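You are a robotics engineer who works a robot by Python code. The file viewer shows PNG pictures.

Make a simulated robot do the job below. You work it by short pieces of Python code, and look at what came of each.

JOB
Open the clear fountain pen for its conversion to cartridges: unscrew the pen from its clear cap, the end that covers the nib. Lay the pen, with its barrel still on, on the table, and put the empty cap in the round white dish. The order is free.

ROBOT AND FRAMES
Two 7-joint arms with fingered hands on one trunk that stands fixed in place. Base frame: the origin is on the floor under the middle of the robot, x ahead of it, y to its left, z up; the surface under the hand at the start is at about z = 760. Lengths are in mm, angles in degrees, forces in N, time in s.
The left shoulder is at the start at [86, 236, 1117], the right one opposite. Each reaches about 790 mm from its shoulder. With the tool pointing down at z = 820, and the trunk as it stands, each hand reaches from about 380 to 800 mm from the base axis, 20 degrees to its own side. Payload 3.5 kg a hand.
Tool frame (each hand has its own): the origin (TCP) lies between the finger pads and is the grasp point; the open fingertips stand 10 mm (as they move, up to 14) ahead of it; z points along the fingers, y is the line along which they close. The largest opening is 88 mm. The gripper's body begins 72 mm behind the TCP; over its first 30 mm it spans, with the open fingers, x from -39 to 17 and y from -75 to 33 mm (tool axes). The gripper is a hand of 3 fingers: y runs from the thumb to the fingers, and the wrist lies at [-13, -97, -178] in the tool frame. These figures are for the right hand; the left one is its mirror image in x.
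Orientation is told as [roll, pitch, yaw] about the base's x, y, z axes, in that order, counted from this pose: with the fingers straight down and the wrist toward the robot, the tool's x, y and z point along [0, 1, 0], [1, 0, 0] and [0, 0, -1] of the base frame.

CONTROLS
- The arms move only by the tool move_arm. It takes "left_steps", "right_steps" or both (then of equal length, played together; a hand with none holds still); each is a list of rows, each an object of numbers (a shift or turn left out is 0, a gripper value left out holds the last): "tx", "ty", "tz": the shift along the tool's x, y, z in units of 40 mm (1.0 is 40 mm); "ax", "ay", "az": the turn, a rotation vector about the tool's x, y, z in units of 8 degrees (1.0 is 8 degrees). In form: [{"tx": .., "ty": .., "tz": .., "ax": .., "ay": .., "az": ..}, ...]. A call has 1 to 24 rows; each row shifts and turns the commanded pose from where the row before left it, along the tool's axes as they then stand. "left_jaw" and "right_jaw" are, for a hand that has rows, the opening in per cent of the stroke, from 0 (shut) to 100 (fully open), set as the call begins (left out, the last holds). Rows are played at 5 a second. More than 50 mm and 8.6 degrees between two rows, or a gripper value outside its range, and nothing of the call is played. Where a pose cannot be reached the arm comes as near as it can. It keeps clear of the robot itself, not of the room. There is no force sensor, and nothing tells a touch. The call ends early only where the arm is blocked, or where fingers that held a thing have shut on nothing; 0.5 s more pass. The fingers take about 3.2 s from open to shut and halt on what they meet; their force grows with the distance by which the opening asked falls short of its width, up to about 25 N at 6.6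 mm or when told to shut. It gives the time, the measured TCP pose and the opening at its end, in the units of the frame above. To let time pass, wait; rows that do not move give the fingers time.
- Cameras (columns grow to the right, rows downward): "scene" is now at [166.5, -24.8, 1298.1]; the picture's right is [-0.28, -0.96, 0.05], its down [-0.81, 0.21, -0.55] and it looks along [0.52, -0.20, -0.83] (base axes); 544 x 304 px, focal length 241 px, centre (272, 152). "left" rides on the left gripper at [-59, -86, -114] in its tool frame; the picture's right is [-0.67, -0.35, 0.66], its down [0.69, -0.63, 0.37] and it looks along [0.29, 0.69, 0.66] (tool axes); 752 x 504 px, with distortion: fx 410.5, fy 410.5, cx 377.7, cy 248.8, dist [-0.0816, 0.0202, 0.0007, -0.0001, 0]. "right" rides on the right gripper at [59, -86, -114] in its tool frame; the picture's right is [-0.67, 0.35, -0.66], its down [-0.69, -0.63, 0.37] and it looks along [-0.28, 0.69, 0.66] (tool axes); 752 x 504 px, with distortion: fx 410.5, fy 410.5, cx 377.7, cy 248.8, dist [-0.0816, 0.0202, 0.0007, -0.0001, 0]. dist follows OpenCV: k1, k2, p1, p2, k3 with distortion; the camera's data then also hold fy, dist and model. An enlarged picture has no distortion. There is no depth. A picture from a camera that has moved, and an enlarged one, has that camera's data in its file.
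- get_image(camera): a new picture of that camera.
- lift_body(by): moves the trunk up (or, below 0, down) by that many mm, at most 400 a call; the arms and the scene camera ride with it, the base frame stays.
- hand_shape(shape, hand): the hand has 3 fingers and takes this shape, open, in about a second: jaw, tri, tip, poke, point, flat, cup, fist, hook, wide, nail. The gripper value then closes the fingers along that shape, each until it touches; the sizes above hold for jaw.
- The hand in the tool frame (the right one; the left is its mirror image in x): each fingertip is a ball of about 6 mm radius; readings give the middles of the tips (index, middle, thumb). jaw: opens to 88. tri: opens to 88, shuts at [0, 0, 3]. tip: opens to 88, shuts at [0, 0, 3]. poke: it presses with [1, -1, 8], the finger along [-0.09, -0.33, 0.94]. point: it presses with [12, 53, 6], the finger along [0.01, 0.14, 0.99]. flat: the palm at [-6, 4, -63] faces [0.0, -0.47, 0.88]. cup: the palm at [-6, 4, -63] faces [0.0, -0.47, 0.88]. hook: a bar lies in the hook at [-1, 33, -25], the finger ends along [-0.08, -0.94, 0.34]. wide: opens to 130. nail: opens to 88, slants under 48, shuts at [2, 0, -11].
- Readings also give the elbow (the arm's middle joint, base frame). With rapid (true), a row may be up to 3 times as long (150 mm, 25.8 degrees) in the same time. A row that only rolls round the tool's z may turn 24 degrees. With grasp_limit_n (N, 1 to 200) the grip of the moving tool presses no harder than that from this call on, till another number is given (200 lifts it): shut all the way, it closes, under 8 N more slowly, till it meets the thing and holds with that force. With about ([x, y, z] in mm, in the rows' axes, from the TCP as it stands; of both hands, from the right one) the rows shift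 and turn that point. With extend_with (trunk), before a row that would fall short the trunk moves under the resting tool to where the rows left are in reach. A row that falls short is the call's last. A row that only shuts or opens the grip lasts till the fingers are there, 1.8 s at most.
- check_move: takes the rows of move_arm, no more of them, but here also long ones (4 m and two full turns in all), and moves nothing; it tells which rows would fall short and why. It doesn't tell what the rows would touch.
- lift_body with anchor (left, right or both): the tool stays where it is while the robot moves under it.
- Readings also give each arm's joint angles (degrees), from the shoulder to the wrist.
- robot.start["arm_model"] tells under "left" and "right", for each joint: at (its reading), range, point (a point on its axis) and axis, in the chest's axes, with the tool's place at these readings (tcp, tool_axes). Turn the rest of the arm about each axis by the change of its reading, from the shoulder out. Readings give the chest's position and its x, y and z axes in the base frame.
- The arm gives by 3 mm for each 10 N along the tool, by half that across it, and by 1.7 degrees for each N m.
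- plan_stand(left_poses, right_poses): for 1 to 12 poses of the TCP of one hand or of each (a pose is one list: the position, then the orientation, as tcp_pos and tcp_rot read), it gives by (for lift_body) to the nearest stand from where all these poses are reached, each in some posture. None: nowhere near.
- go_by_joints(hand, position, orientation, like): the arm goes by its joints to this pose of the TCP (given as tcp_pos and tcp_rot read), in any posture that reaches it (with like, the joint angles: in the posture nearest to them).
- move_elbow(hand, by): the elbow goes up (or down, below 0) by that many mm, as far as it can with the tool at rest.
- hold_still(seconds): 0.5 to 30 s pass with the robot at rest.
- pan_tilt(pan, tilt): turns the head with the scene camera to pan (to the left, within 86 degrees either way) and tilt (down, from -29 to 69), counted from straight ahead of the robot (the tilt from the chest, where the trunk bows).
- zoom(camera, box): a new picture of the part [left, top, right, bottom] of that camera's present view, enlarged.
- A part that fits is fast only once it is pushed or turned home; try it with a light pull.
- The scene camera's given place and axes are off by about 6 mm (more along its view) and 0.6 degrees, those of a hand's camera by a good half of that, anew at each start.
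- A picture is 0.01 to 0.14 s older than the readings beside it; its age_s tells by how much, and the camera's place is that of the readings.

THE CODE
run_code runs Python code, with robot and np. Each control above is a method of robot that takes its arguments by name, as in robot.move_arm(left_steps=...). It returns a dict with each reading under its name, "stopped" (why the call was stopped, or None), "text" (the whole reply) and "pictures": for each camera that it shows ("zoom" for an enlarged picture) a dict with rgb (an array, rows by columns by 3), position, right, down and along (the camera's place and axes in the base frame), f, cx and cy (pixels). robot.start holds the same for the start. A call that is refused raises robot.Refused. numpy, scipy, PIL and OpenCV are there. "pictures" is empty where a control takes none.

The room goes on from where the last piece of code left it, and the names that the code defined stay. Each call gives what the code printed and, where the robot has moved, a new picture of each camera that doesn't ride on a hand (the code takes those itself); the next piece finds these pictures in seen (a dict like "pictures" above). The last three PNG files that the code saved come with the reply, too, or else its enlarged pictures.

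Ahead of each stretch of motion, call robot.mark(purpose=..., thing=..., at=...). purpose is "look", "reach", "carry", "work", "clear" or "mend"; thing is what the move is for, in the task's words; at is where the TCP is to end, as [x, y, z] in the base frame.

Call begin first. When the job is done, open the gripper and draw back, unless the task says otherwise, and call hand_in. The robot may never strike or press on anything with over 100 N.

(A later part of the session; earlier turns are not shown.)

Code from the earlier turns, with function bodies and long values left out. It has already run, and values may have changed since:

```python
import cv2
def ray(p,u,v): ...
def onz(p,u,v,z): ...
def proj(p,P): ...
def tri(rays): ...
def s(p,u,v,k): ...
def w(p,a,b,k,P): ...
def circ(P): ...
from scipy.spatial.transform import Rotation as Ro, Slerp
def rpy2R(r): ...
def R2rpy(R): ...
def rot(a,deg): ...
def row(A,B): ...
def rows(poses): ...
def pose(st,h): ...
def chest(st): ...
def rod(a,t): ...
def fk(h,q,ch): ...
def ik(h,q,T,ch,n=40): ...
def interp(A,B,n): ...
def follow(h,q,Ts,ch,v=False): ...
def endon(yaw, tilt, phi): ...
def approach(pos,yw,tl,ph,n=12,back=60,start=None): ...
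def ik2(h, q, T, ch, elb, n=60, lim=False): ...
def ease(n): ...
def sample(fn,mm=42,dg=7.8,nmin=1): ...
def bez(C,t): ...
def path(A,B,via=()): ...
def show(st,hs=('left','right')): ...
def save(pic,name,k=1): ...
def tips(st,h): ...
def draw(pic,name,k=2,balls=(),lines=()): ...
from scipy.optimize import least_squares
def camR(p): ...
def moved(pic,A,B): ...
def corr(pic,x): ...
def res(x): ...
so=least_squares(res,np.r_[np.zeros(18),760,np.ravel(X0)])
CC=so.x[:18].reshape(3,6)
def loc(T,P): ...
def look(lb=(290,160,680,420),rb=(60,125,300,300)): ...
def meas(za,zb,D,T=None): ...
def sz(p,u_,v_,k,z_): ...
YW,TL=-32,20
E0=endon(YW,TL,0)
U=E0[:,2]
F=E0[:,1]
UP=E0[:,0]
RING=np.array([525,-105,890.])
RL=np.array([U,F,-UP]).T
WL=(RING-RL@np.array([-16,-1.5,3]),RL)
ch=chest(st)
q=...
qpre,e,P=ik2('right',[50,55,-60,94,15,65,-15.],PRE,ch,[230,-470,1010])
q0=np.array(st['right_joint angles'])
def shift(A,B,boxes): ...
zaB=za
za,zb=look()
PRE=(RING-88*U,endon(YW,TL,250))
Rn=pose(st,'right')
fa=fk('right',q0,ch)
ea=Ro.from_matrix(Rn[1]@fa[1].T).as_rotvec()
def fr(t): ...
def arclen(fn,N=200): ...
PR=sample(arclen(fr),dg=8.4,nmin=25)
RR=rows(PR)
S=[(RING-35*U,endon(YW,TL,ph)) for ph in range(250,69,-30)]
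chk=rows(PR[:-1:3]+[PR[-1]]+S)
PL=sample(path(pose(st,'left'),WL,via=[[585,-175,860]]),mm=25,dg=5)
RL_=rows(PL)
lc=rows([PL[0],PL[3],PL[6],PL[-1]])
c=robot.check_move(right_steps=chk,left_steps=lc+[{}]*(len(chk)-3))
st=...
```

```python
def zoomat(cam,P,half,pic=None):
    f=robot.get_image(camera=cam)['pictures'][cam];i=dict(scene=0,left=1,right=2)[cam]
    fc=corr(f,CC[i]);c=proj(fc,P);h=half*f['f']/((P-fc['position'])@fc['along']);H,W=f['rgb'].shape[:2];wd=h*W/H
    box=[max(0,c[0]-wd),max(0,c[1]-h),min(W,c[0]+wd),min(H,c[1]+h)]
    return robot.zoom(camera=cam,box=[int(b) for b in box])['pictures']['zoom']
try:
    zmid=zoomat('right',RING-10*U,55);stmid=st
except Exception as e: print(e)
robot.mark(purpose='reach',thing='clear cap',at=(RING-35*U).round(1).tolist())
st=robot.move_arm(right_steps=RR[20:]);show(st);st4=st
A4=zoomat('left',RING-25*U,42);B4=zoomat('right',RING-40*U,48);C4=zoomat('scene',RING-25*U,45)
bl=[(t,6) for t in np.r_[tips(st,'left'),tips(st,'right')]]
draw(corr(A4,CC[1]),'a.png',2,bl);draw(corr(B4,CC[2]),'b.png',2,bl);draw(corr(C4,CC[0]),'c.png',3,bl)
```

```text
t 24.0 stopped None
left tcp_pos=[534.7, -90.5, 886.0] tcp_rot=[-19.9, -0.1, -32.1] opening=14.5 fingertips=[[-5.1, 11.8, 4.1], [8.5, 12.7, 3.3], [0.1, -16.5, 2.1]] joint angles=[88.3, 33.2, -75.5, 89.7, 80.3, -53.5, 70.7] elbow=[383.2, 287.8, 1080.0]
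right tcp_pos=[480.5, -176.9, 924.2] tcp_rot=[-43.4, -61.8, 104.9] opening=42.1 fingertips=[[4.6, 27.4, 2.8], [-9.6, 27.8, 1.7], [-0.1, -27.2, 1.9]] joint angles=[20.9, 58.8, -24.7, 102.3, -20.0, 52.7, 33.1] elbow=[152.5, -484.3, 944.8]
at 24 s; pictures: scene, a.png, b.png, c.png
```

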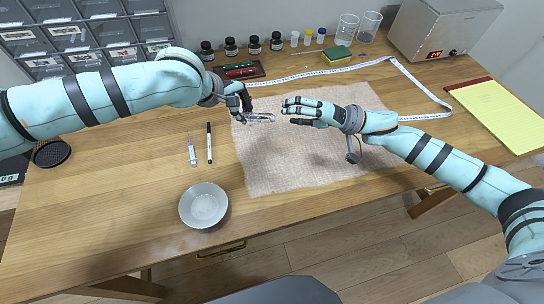

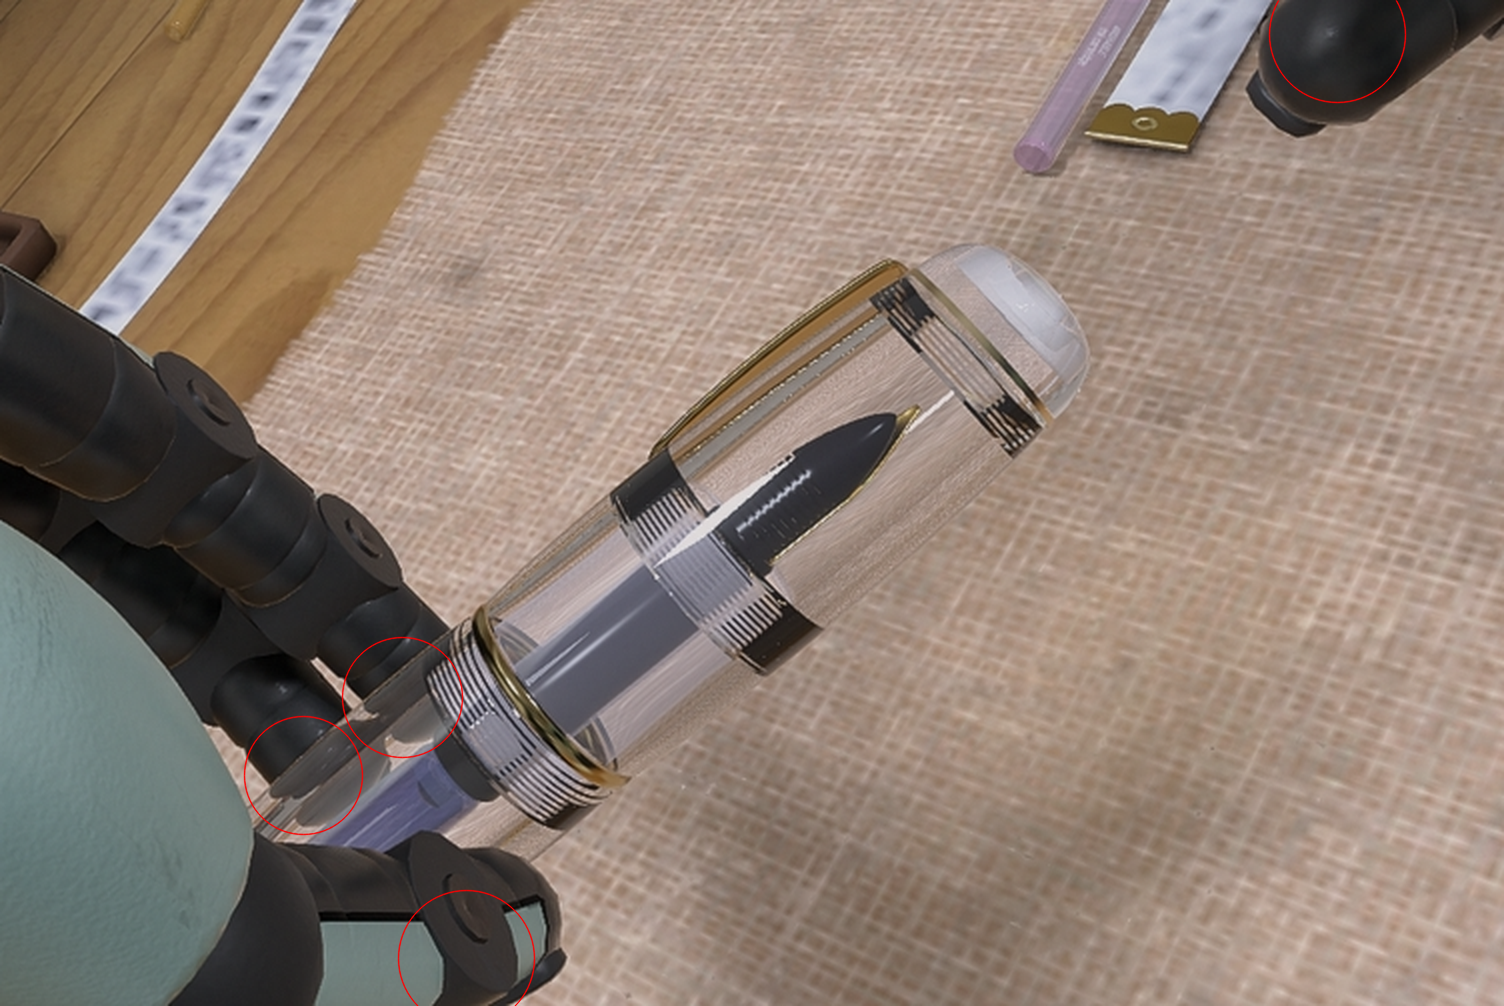

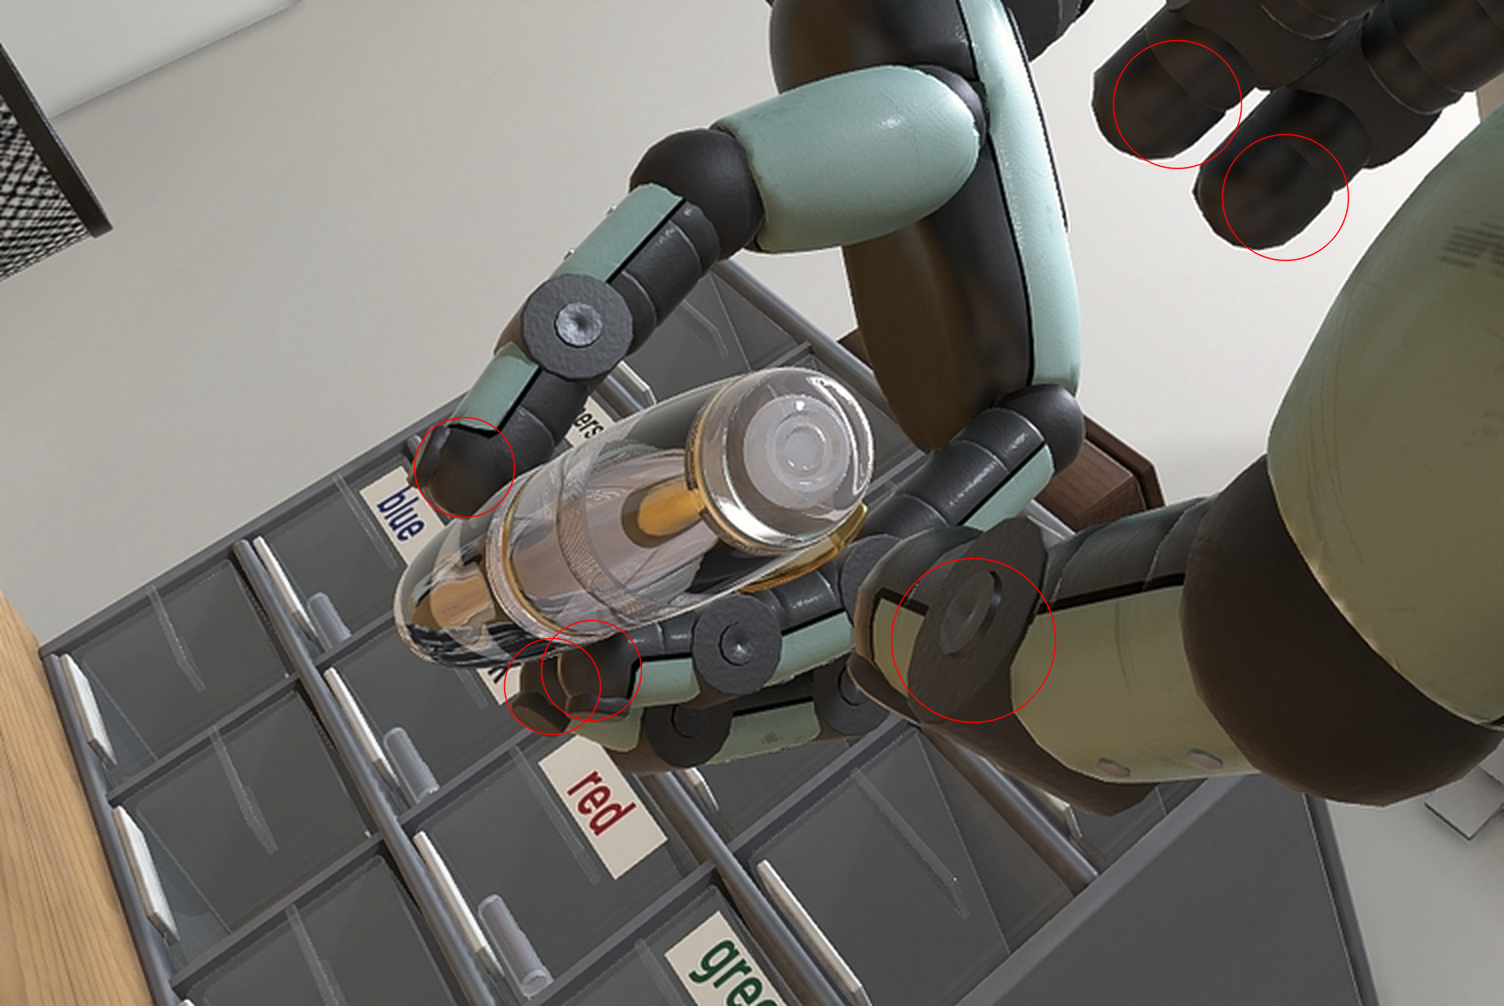

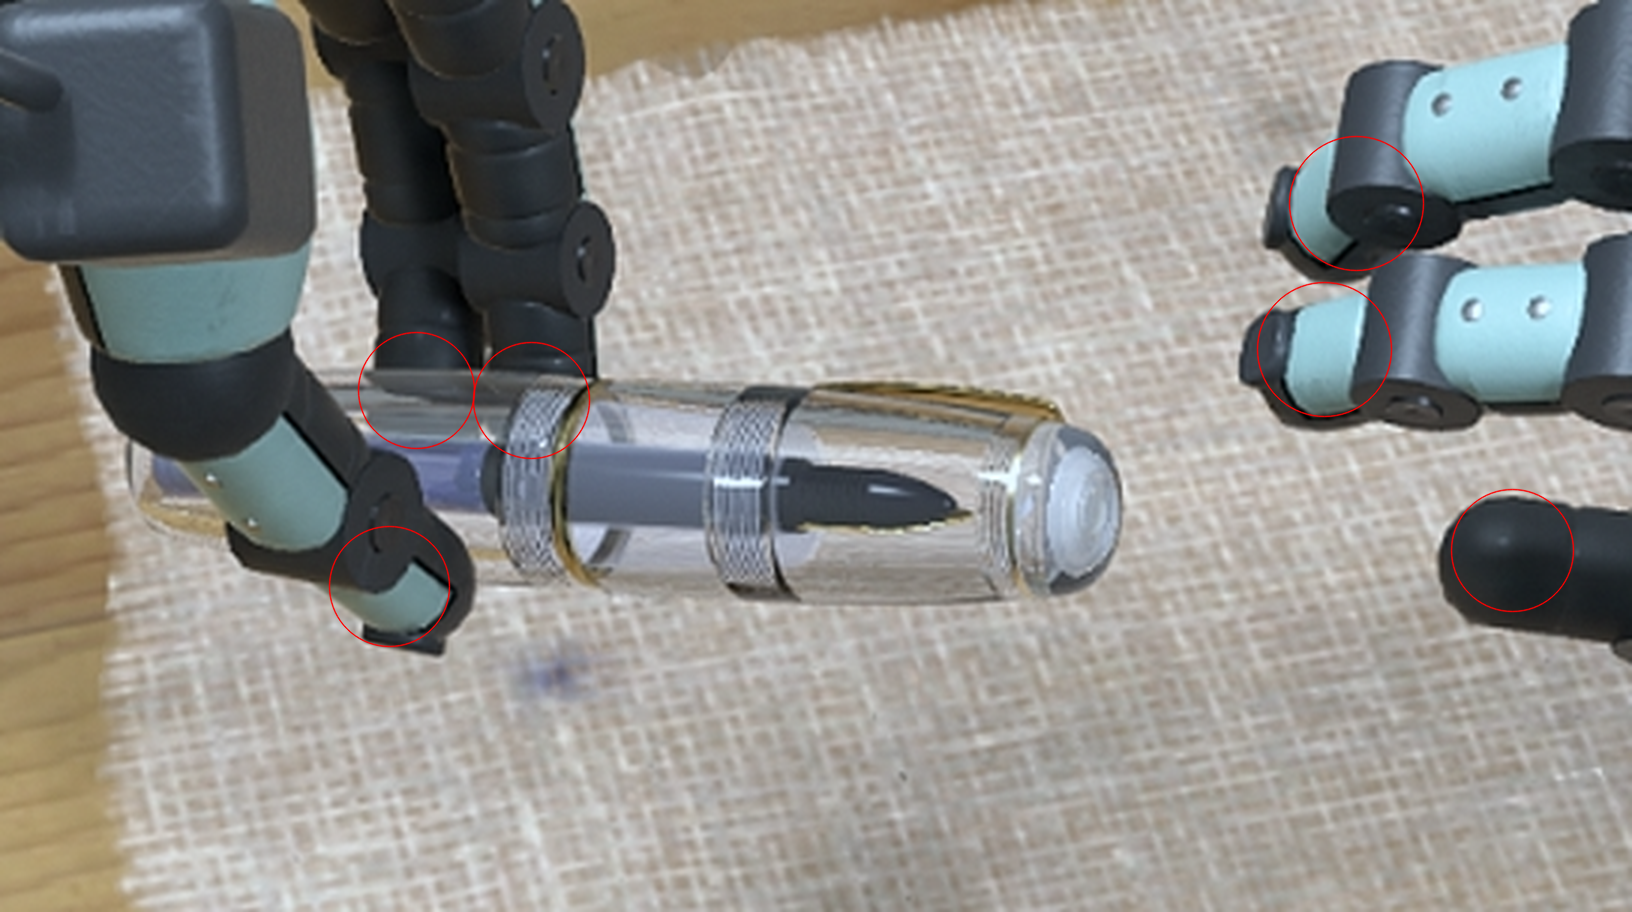

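```python
def m3(A,B,C,D,st):
    Q={}
    for n,(a,b,c) in D.items():
        rs=[]
        if a:rs.append(s(corr(A,CC[1]),*a,2))
        if b:rs.append(s(corr(B,CC[2]),*b,2))
        if c:rs.append(s(corr(C,CC[0]),*c,3))
        Q[n],e=tri(rs);print(n,Q[n],np.round(e,1),'L',loc(pose(st,'left'),Q[n]),'R',loc(pose(st,'right'),Q[n]))
    if 'ring' in Q and 'top' in Q:
        d=Q['ring']-Q['top'];n=np.linalg.norm(d);d/=n;print(n,'yaw',-np.degrees(np.arctan2(d[0],d[1])),'tilt',-np.degrees(np.arcsin(d[2])),'inR',pose(st,'right')[1].T@d,'inL',pose(st,'left')[1].T@d)
    return Q
D4=dict(ring=((555,692),(558,558),(598,484)),top=((981,345),(763,467),(1045,508)),fin=(None,(803,445),(1092,510)),clip=((893,262),(858,515),(1055,408)),
 dip=((364,537),(735,643),(588,257)),pip=((210,402),(872,570),(553,66)),tip_=((465,907),(577,324),(388,522)),
 rt=((1345,40),(935,612),(1507,562)),ri=(None,(1152,98),(1322,365)),rm=(None,(1256,188),(1342,215)),lt=((480,925),(470,462),(402,572)))
Q=m3(A4,B4,C4,D4,st)
c=Q['clip']-Q['top'];print('clip phi',np.degrees(np.arctan2(-c@UP,c@F)),np.hypot(c@UP,c@F))
print(PRE[0],R2rpy(PRE[1]),np.degrees(Ro.from_matrix(PRE[1].T@pose(st,'right')[1]).as_rotvec()))
```

```text
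ring [ 523.95 -105.38  887.58] [1.6 2.1 1.1] L [-17.76  -1.2    4.75] R [ 3.11 -4.89 91.16]
top [ 497.9  -143.34  902.75] [0.7 1.3 0.6] L [-66.18  -3.07   6.14] R [ 5.41 -5.7  42.75]
fin [ 494.7  -146.92  905.32] [0.4 0.4] L [-71.51  -3.86   5.33] R [ 5.89 -4.68 37.42]
clip [ 506.27 -146.6   907.9 ] [0.4 0.6 0.2] L [-66.34   5.77   0.73] R [-4.75 -3.66 42.57]
dip [ 544.8  -109.63  898.97] [0.7 0.5 0.6] L [-14.6   18.74  -8.48] R [-20.17   0.67  94.28]
pip [ 551.27 -107.72  919.07] [0.9 1.4 0.8] L [-16.68  23.25 -29.09] R [-31.49  18.47  92.13]
tip_ [511.93 -81.54 903.23] [0.6 0.3 0.4] L [-10.12 -24.02 -14.71] R [17.83 21.25 98.75]
rt [ 483.34 -186.31  899.42] [0.9 1.4 0.6] L [-106.54    7.42   24.31] R [  1.87 -26.48   2.44]
ri [ 473.52 -159.57  944.45] [0.6 0.6] L [-105.49  -15.02  -24.  ] R [ 6.32 26.6   3.34]
rm [ 485.45 -164.75  950.19] [0.6 0.6] L [-105.6    -2.16  -30.04] R [-7.84 27.85  3.21]
lt [519.93 -84.11 885.3 ] [1.  0.9 0.8] L [ -2.06 -15.91   1.47] R [ 15.77   3.29 106.86]
48.4752934547524 yaw -34.452610183706355 tilt 18.23497693550576 inR [-0.05  0.02  1.  ] inL [ 1.    0.04 -0.03]
clip phi -31.55397046136961 10.356640160689311
[ 481.18 -175.13  920.1 ] [-43.22 -62.01 104.78] [ 0.11 -0.08 -0.18]
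at 24 s; pictures: none, as the robot has not moved
```

```python
YW,TL=-34.2,18.2
U=endon(YW,TL,0)[:,2];F=endon(YW,TL,0)[:,1];UP=endon(YW,TL,0)[:,0]
TR=pose(st,'right')
RING=Q['ring']-TR[1]@[1.2,0,0.5]
AX=np.array([-2,0,0.])
E=endon(YW,TL,250);GR=(RING-31*U-E@AX,E)
robot.mark(purpose='reach',thing='clear cap',at=GR[0].round(1).tolist())
st=robot.move_arm(right_steps=rows(sample(path(TR,GR,via=[GR[0]-40*U]),mm=14)),right_jaw=38);show(st);print(GR[0])
def views(c,half=42,lines=()):
    A=zoomat('left',c,half);B=zoomat('right',c,half);C=zoomat('scene',c,half)
    draw(corr(A,CC[1]),'a.png',2,(),lines);draw(corr(B,CC[2]),'b.png',2,(),lines);draw(corr(C,CC[0]),'c.png',3,(),lines);return A,B,C
TR=pose(st,'right')
A5,B5,C5=views(RING-20*U,lines=[[TR[0]+TR[1]@[-2,0,k] for k in(-30,70)]]);st5=st
```

```text
t 25.8 stopped None
left tcp_pos=[534.7, -90.5, 886.0] tcp_rot=[-19.9, -0.1, -32.1] opening=14.5 fingertips=[[-5.1, 11.8, 4.1], [8.5, 12.7, 3.3], [0.1, -16.5, 2.1]] joint angles=[88.3, 33.2, -75.5, 89.7, 80.3, -53.5, 70.8] elbow=[383.2, 287.8, 1080.0]
right tcp_pos=[505.2, -127.5, 894.6] tcp_rot=[-45.7, -63.4, 105.2] opening=33.4 fingertips=[[5.0, 21.7, 3.7], [-9.3, 22.3, 2.6], [-0.3, -24.2, 3.0]] joint angles=[26.2, 48.8, -29.9, 96.1, -22.1, 49.1, 30.3] elbow=[181.0, -444.9, 911.2]
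[ 506.5  -129.73  897.17]
at 26 s; pictures: scene, a.png, b.png, c.png
```

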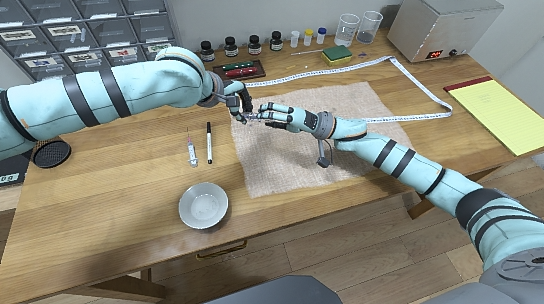

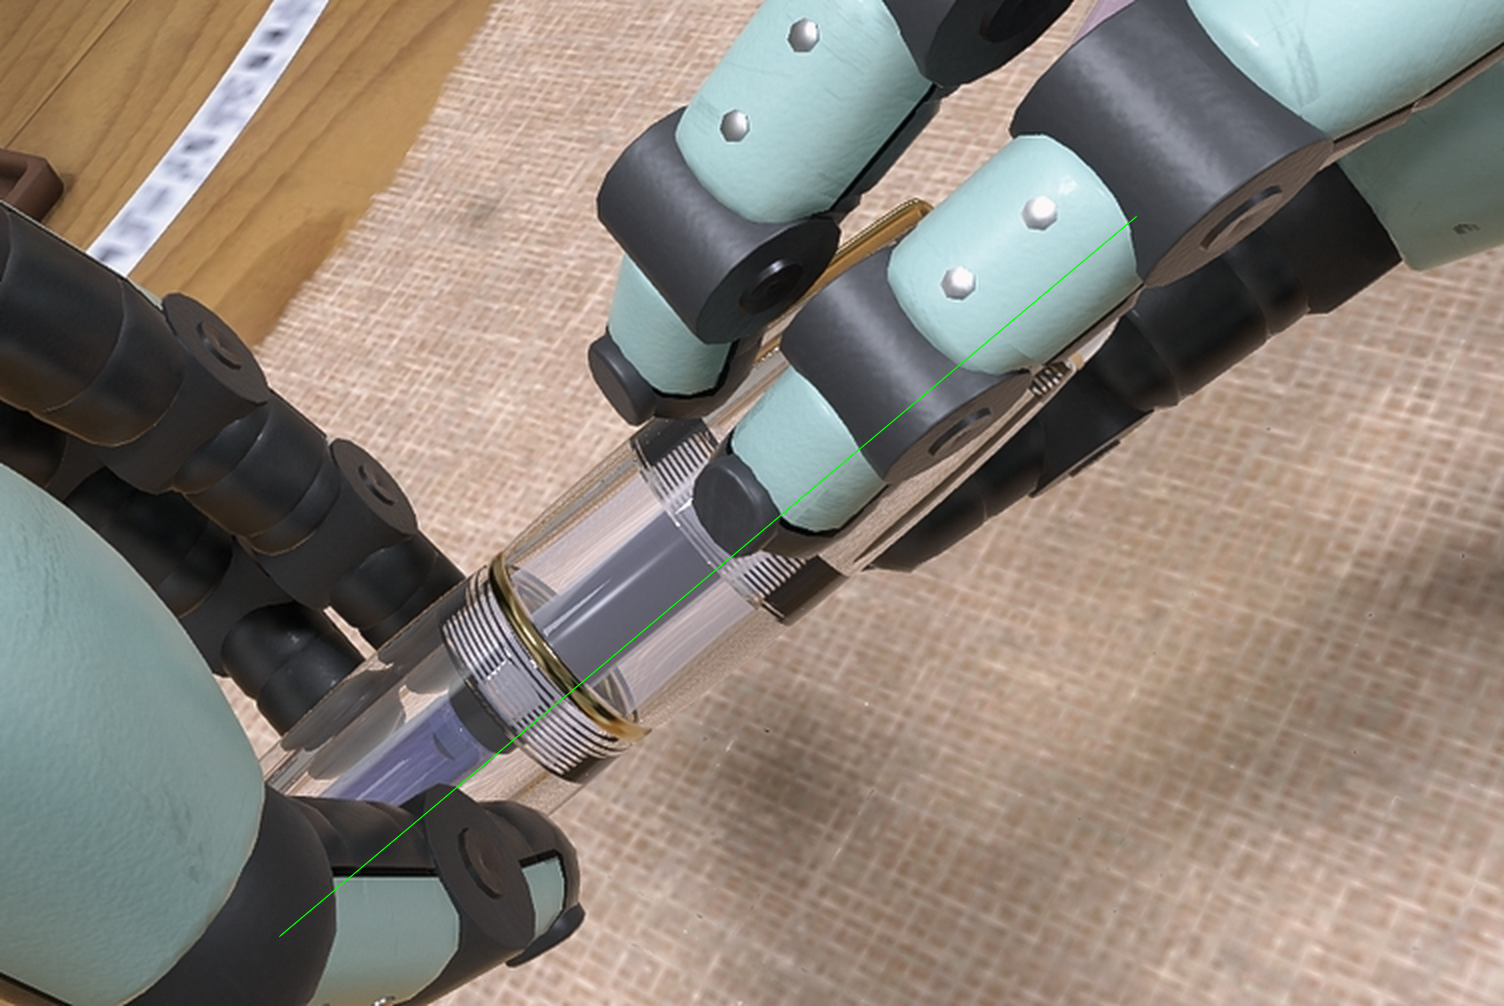

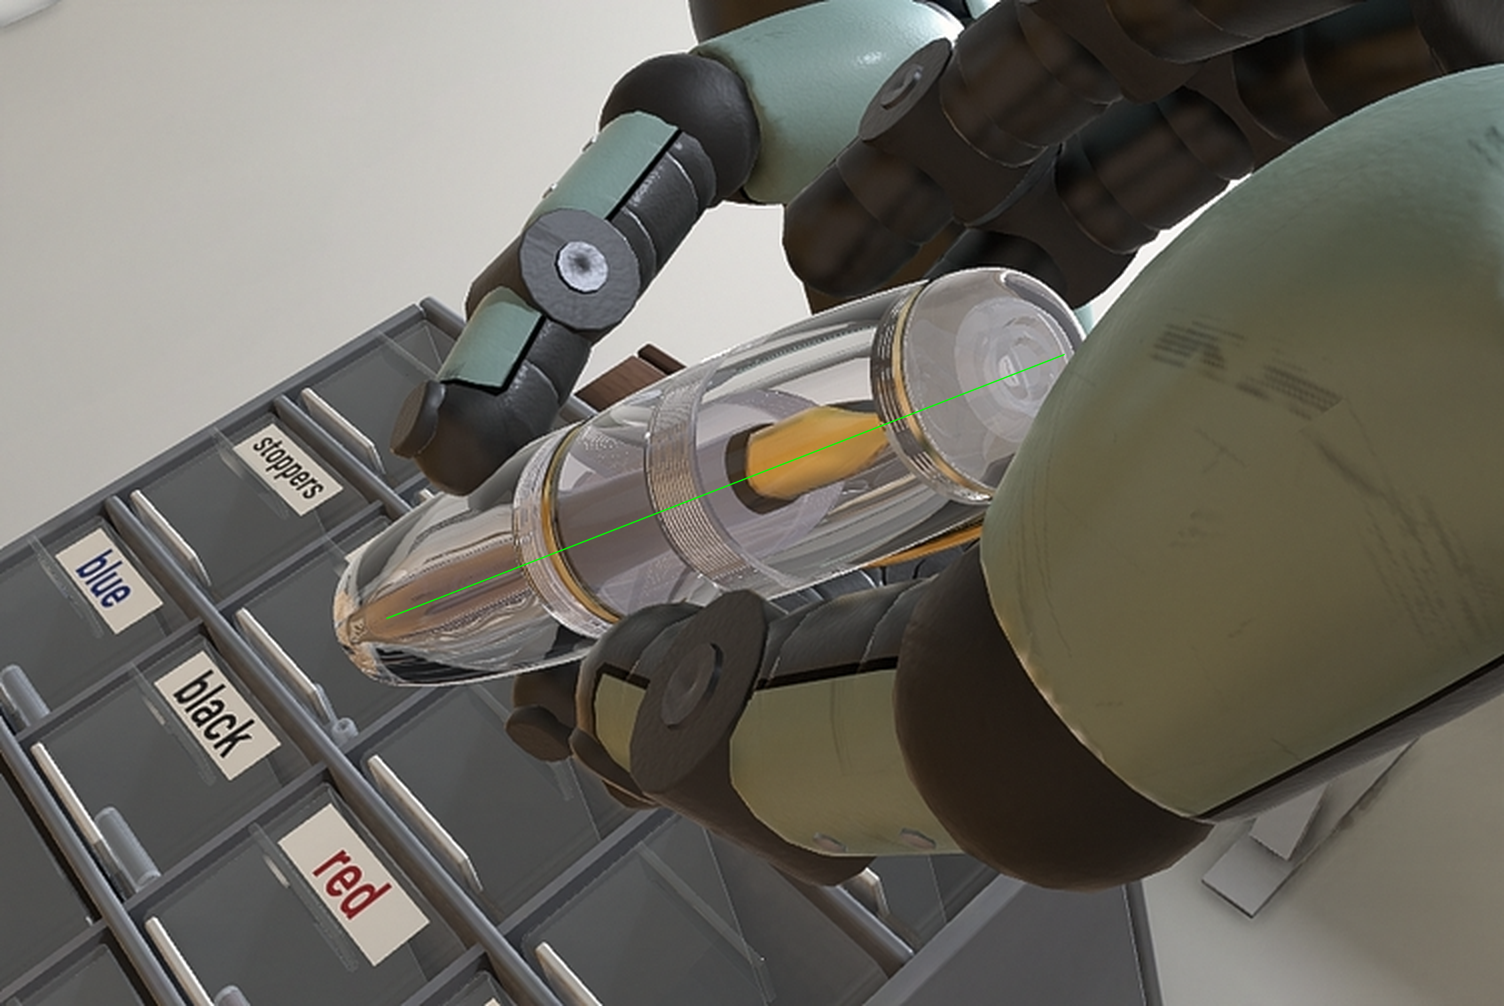

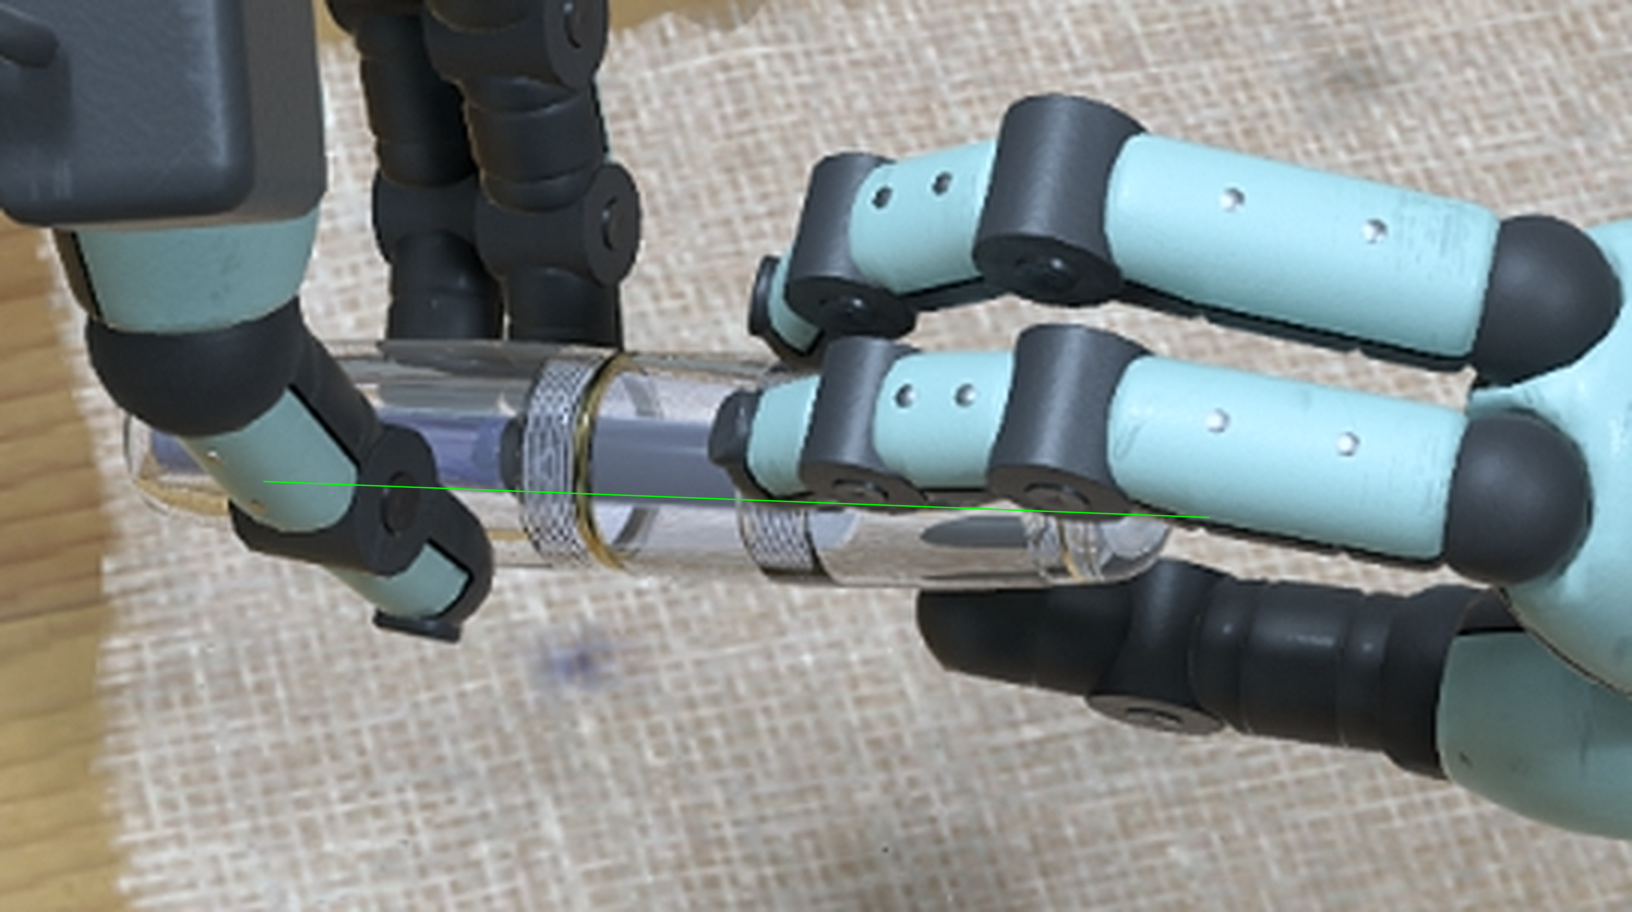

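```python
D5=dict(ring=((573,643),(630,519),(624,461)),top=((1006,289),(966,389),None),fin=(None,(1028,368),None),dip=((378,484),None,(614,222)),pip=((220,343),None,None),tip_=((483,862),(582,262),(402,495)),
 rdip5=((965,432),(903,90),(862,492)),rpip5=((1243,222),None,(1055,497)),rth5=(None,(692,688),(1155,715)),ri5=((785,490),(848,232),(785,440)),rm5=((675,355),None,(820,300)),rt5=(None,(655,680),(985,615)))
SETS=[(st4,(A4,B4,C4),D4),(st5,(A5,B5,C5),D5)]
KN=dict(ri=[4.8,27.2,3],rm=[-9.2,27.4,2.8],rt=[0,-27.5,2.5],lt=[0,-16.3,2.1],ri5=[4.8,22.3,3.3],rm5=[-9.2,22.5,3],rt5=[0,-23.8,3])
nm=sorted(set(D4)|set(D5));own=lambda n:'right' if n[0]=='r' and n!='ring' else 'left'
def pert(T,x):return (T[0]+x[:3],Ro.from_rotvec(np.radians(x[3:])).as_matrix()@T[1])
n0=len(so.x)
def res2(x):
    out=list(res(x[:n0]));C=x[:18].reshape(3,6);N=x[n0:n0+24].reshape(2,2,6);X=dict(zip(nm,x[n0+24:].reshape(-1,3)))
    out+=list((N/[1,1,1,.15,.15,.15]).ravel())
    for k,(s_,pics,D) in enumerate(SETS):
        Tr={h:pose(s_,h) for h in('left','right')};Tt={h:pert(Tr[h],N[k,i]) for i,h in enumerate(Tr)}
        ps=[moved(corr(pics[0],C[1]),Tr['left'],Tt['left']),moved(corr(pics[1],C[2]),Tr['right'],Tt['right']),corr(pics[2],C[0])]
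        for n,obs in D.items():
            T=Tt[own(n)];Pw=T[0]+T[1]@X[n]
            for pic,ob,kk in zip(ps,obs,(2,2,3)):
                if ob:o,d=s(pic,*ob,kk);out+=list(np.cross(Pw-o,d)/(.9 if n in KN or n=='clip' else .35))
    for n in KN:out+=list((X[n]-KN[n])/.7)
    return np.array(out)
X0=[loc(pose(st4,own(n)),Q[n]) if n in Q else KN.get(n,[5,0,0]) for n in nm]
so2=least_squares(res2,np.r_[so.x,np.zeros(24),np.ravel(X0)]);x=so2.x
print(so2.cost,x[:18].reshape(3,6),x[18]);N=x[n0:n0+24].reshape(2,2,6);print(N)
X2=dict(zip(nm,x[n0+24:].reshape(-1,3)));print(X2)
TLt=pert(pose(st5,'left'),N[1,0]);TRt=pert(pose(st5,'right'),N[1,1])
for n in('ring','top','fin'):print(n,loc(TRt,TLt[0]+TLt[1]@X2[n]))
```

```text
61.87258931163648 [[ -1.73   0.29 -10.32   0.05   0.07   0.16]
 [  0.31   0.96  -5.86  -0.23  -0.08  -0.21]
 [ -0.02   2.     0.84   0.15   0.02  -0.06]] 758.612055497544
[[[ 0.22  0.47 -0.14 -0.03  0.02 -0.01]
  [ 0.12 -0.38  0.6   0.06 -0.12 -0.01]]

 [[ 0.13  0.48  0.33  0.08 -0.01  0.05]
  [-0.03 -0.02 -0.37 -0.06  0.03 -0.05]]]
{'clip': array([-66.49,   6.16,   1.23]), 'dip': array([-14.4 ,  18.92,  -8.05]), 'fin': array([-71.76,  -3.07,   5.95]), 'lt': array([ -0.94, -15.89,   1.98]), 'pip': array([-16.61,  23.59, -28.97]), 'rdip5': array([10.01, 29.24, -9.48]), 'ri': array([ 5.75, 26.79,  3.44]), 'ri5': array([ 3.56, 22.81,  2.77]), 'ring': array([-17.96,  -1.23,   4.54]), 'rm': array([-8.39, 27.34,  3.24]), 'rm5': array([-10.1 ,  22.75,   2.78]), 'rpip5': array([ 11.93,  33.24, -29.76]), 'rt': array([  1.34, -27.64,   2.83]), 'rt5': array([ -0.57, -23.59,   2.31]), 'rth5': array([  5.03, -31.3 , -15.08]), 'tip_': array([ -9.9 , -24.  , -14.39]), 'top': array([-66.12,  -2.77,   6.71])}
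ring [-4.1   2.14 29.62]
top [ -3.63   1.36 -18.6 ]
fin [ -3.78   2.27 -24.23]
at 26 s; pictures: none, as the robot has not moved
```

```python
CC=x[:18].reshape(3,6)
robot.mark(purpose='reach',thing='clear cap',at=[507,-128,896])
st=robot.move_arm(right_steps=[dict(tx=-1.5/40,ty=1.7/40),{},{},{},{},{}],right_jaw=0,grasp_limit_n=8);show(st)
LB=[300,170,630,400];RB=[215,195,495,415];SB=[232,100,296,136]
def tv(lines=()):
    A=robot.zoom(camera='left',box=LB)['pictures']['zoom'];B=robot.zoom(camera='right',box=RB)['pictures']['zoom'];C=robot.zoom(camera='scene',box=SB)['pictures']['zoom']
    draw(corr(A,CC[1]),'a.png',2,(),lines);draw(corr(B,CC[2]),'b.png',2,(),lines);draw(corr(C,CC[0]),'c.png',3,(),lines);return A,B,C
TLn=pose(st,'left')
pl=lambda T:[[T[0]+T[1]@X2[n] for n in('ring','top')]]
V6=tv(pl(TLn));st6=st
```

```text
t 27.2 stopped None
left tcp_pos=[534.7, -90.6, 886.0] tcp_rot=[-19.9, -0.1, -32.1] opening=14.1 fingertips=[[-5.1, 11.8, 4.1], [8.3, 14.1, 4.0], [0.4, -15.5, 1.5]] joint angles=[88.3, 33.2, -75.5, 89.7, 80.3, -53.5, 70.7] elbow=[383.2, 287.8, 1080.0]
right tcp_pos=[506.7, -127.3, 896.7] tcp_rot=[-45.7, -63.4, 105.2] opening=17.1 fingertips=[[5.1, 14.7, 4.0], [-8.9, 15.2, 3.1], [0.1, -12.9, 2.0]] joint angles=[26.3, 48.9, -29.8, 96.4, -22.0, 48.7, 30.7] elbow=[177.6, -443.9, 912.7]
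at 27 s; pictures: scene, a.png, b.png, c.png
```

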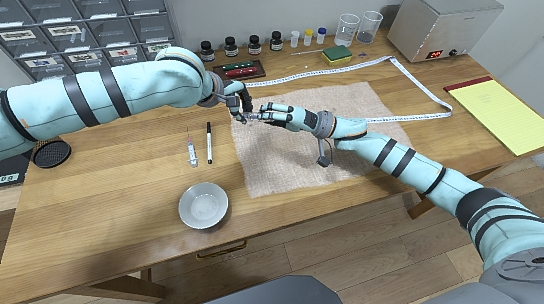

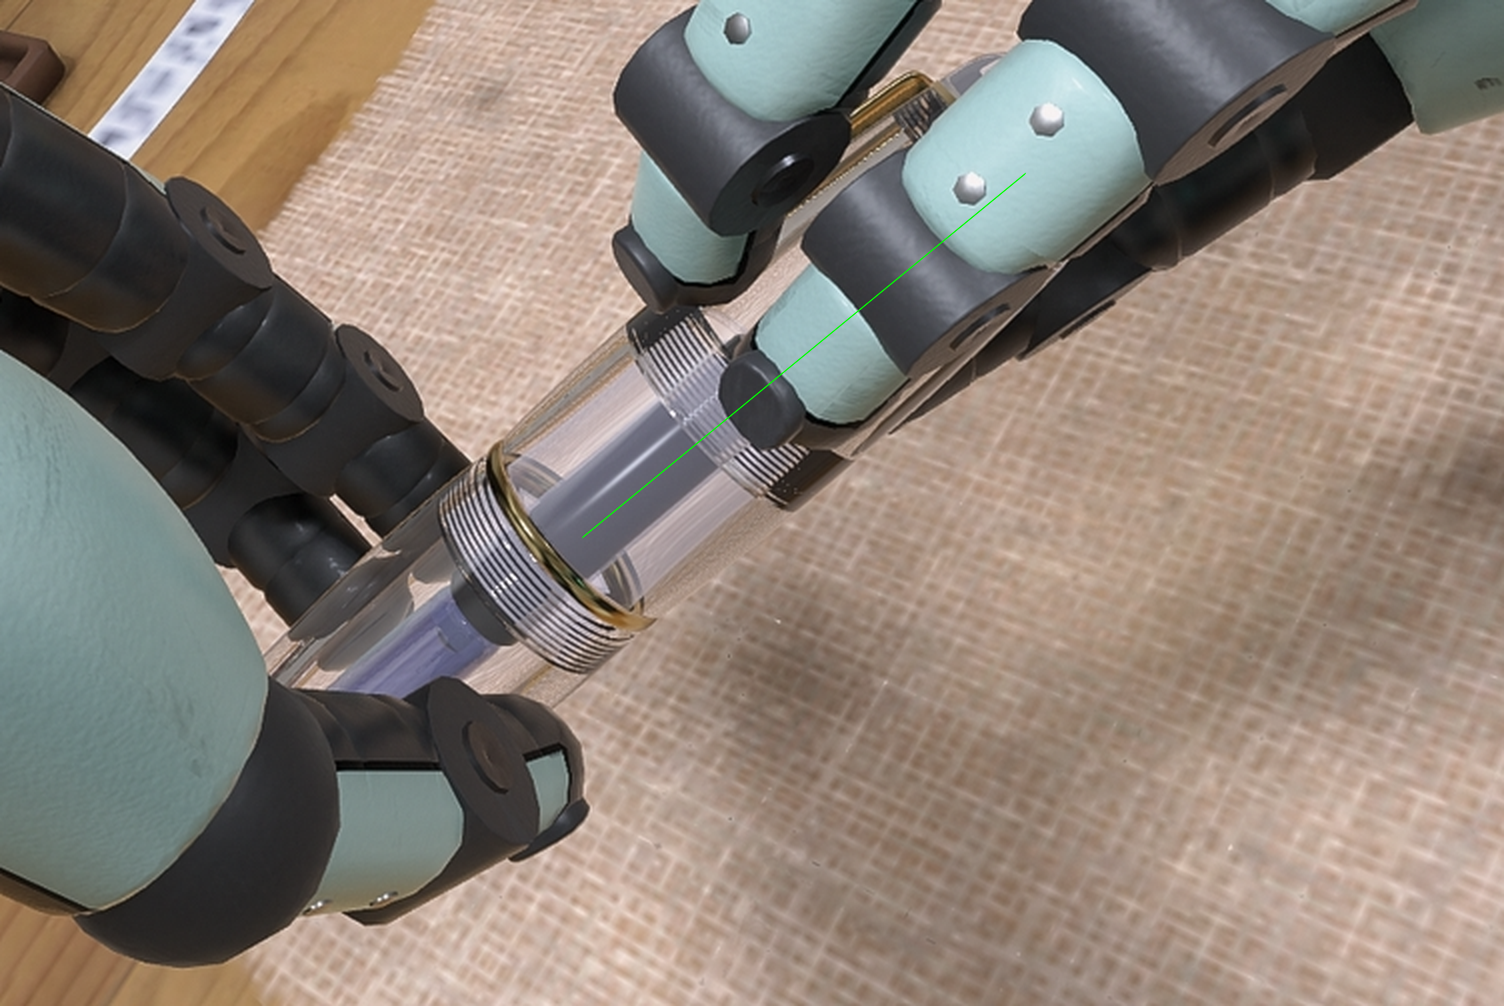

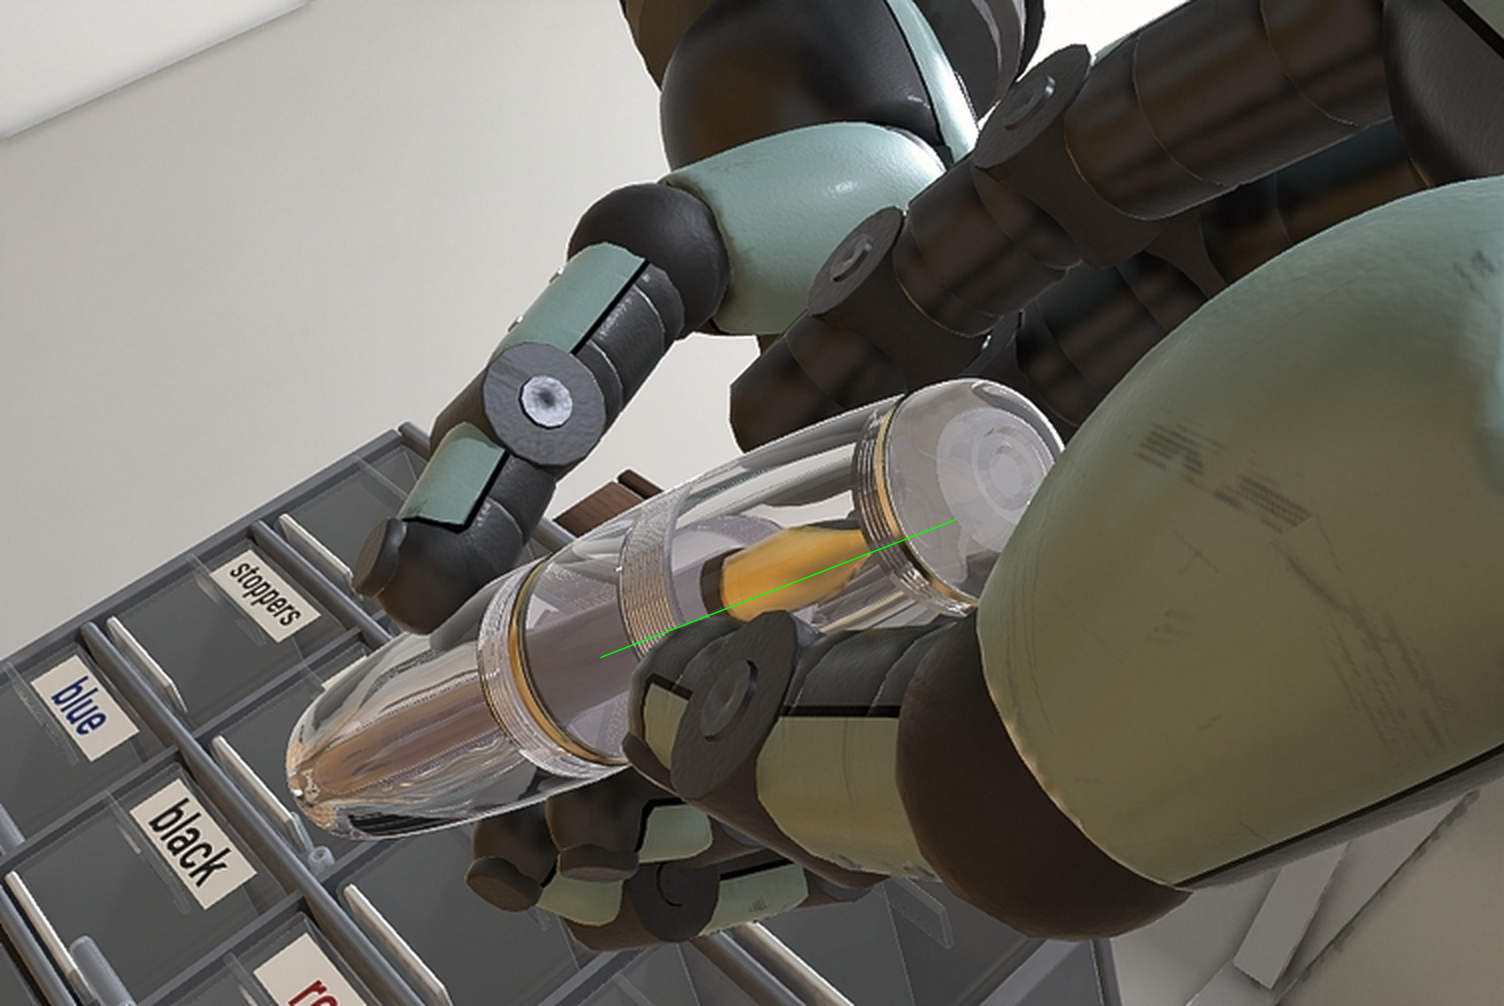

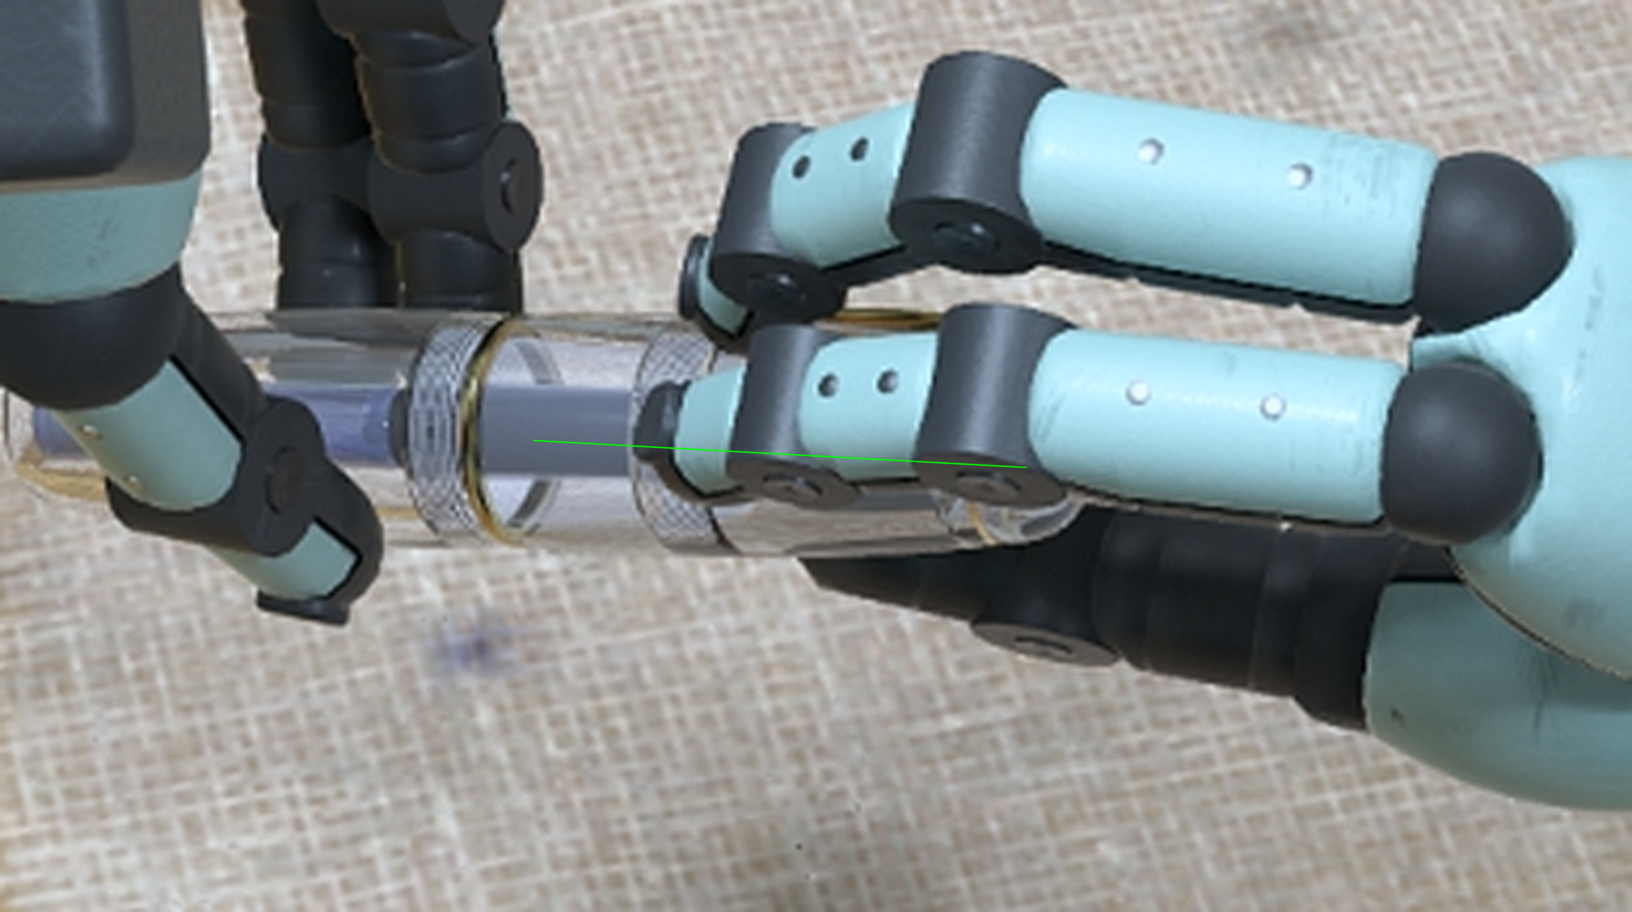

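```python
Q=m3(*V6,dict(ring=((577,531),(592,656),(515,432)),top=((1012,166),(946,499),(1000,448))),st)
TR=pose(st,'right');rl=loc(TR,Q['ring']);tl_=loc(TR,Q['top']);dl=(rl-tl_)/np.linalg.norm(rl-tl_);cl=tl_+dl*(3-tl_[2])/dl[2];print(cl,dl)
def screw(c,d,angs,pitch=0):
    # rows that turn the tool about the line (c,d) of its own frame
    I=(np.zeros(3),np.eye(3));out=[]
    for a in angs:
        R=rot(d,a);out.append(row(I,(np.array(c)-R@np.array(c)+np.array(d)*pitch*a/360,R)))
    return out
print(robot.check_move(right_steps=screw(cl,dl,[-10]*20,2))['text'])
assert np.linalg.norm(cl[:2]-[-2.3,2])<2.5 and dl[2]>.995
robot.mark(purpose='work',thing='clear cap',at=TR[0].round(1).tolist())
st=robot.move_arm(right_steps=[{},{}]+screw(cl,dl,[-3,-5,-7,-7,-7,-6],2),right_jaw=0,grasp_limit_n=16);show(st)
V7=tv(pl(pose(st,'left')));st7=st
```

```text
ring [ 524.45 -104.73  888.08] [1.  0.6 0.7] L [-17.09  -1.17   3.97] R [-2.37 -0.04 29.88]
top [ 498.5  -141.61  904.27] [0.8 0.8 0.4] L [-64.94  -3.53   4.07] R [ -1.74   1.55 -17.99]
47.90261969531154 yaw -35.128052344517705 tilt 19.755086234056318 inR [-0.01 -0.03  1.  ] inL [ 1.    0.05 -0.  ]
[-2.02  0.85  3.  ] [-0.01 -0.03  1.  ]
right hand would fall short: row 20 (row 20: joint 5 at its end (1 is at the shoulder); short by 0.0 mm and 4.0 degrees; another posture of the arm reaches the last pose; with extend_with the robot looks for a place from which the rows are in reach)
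right fingertips at the last pose, as now bent (base frame): [[520.0, -138.0, 892.0], [509.0, -134.0, 884.0], [505.0, -121.0, 910.0]]
t 29.3 stopped None
left tcp_pos=[534.7, -90.6, 885.9] tcp_rot=[-19.9, -0.1, -32.1] opening=14.3 fingertips=[[-4.8, 13.0, 3.9], [8.4, 12.8, 2.7], [0.2, -15.4, 1.6]] joint angles=[88.3, 33.2, -75.5, 89.8, 80.2, -53.5, 70.8] elbow=[383.2, 287.8, 1080.0]
right tcp_pos=[507.0, -129.9, 894.0] tcp_rot=[-67.1, -33.2, 133.7] opening=15.4 fingertips=[[5.3, 14.3, 2.9], [-9.8, 12.7, 3.4], [1.2, -12.2, 1.8]] joint angles=[37.3, 54.5, -35.6, 91.0, -40.3, 65.2, 13.0] elbow=[222.9, -456.1, 954.4]
at 29 s; pictures: scene, a.png, b.png, c.png
```

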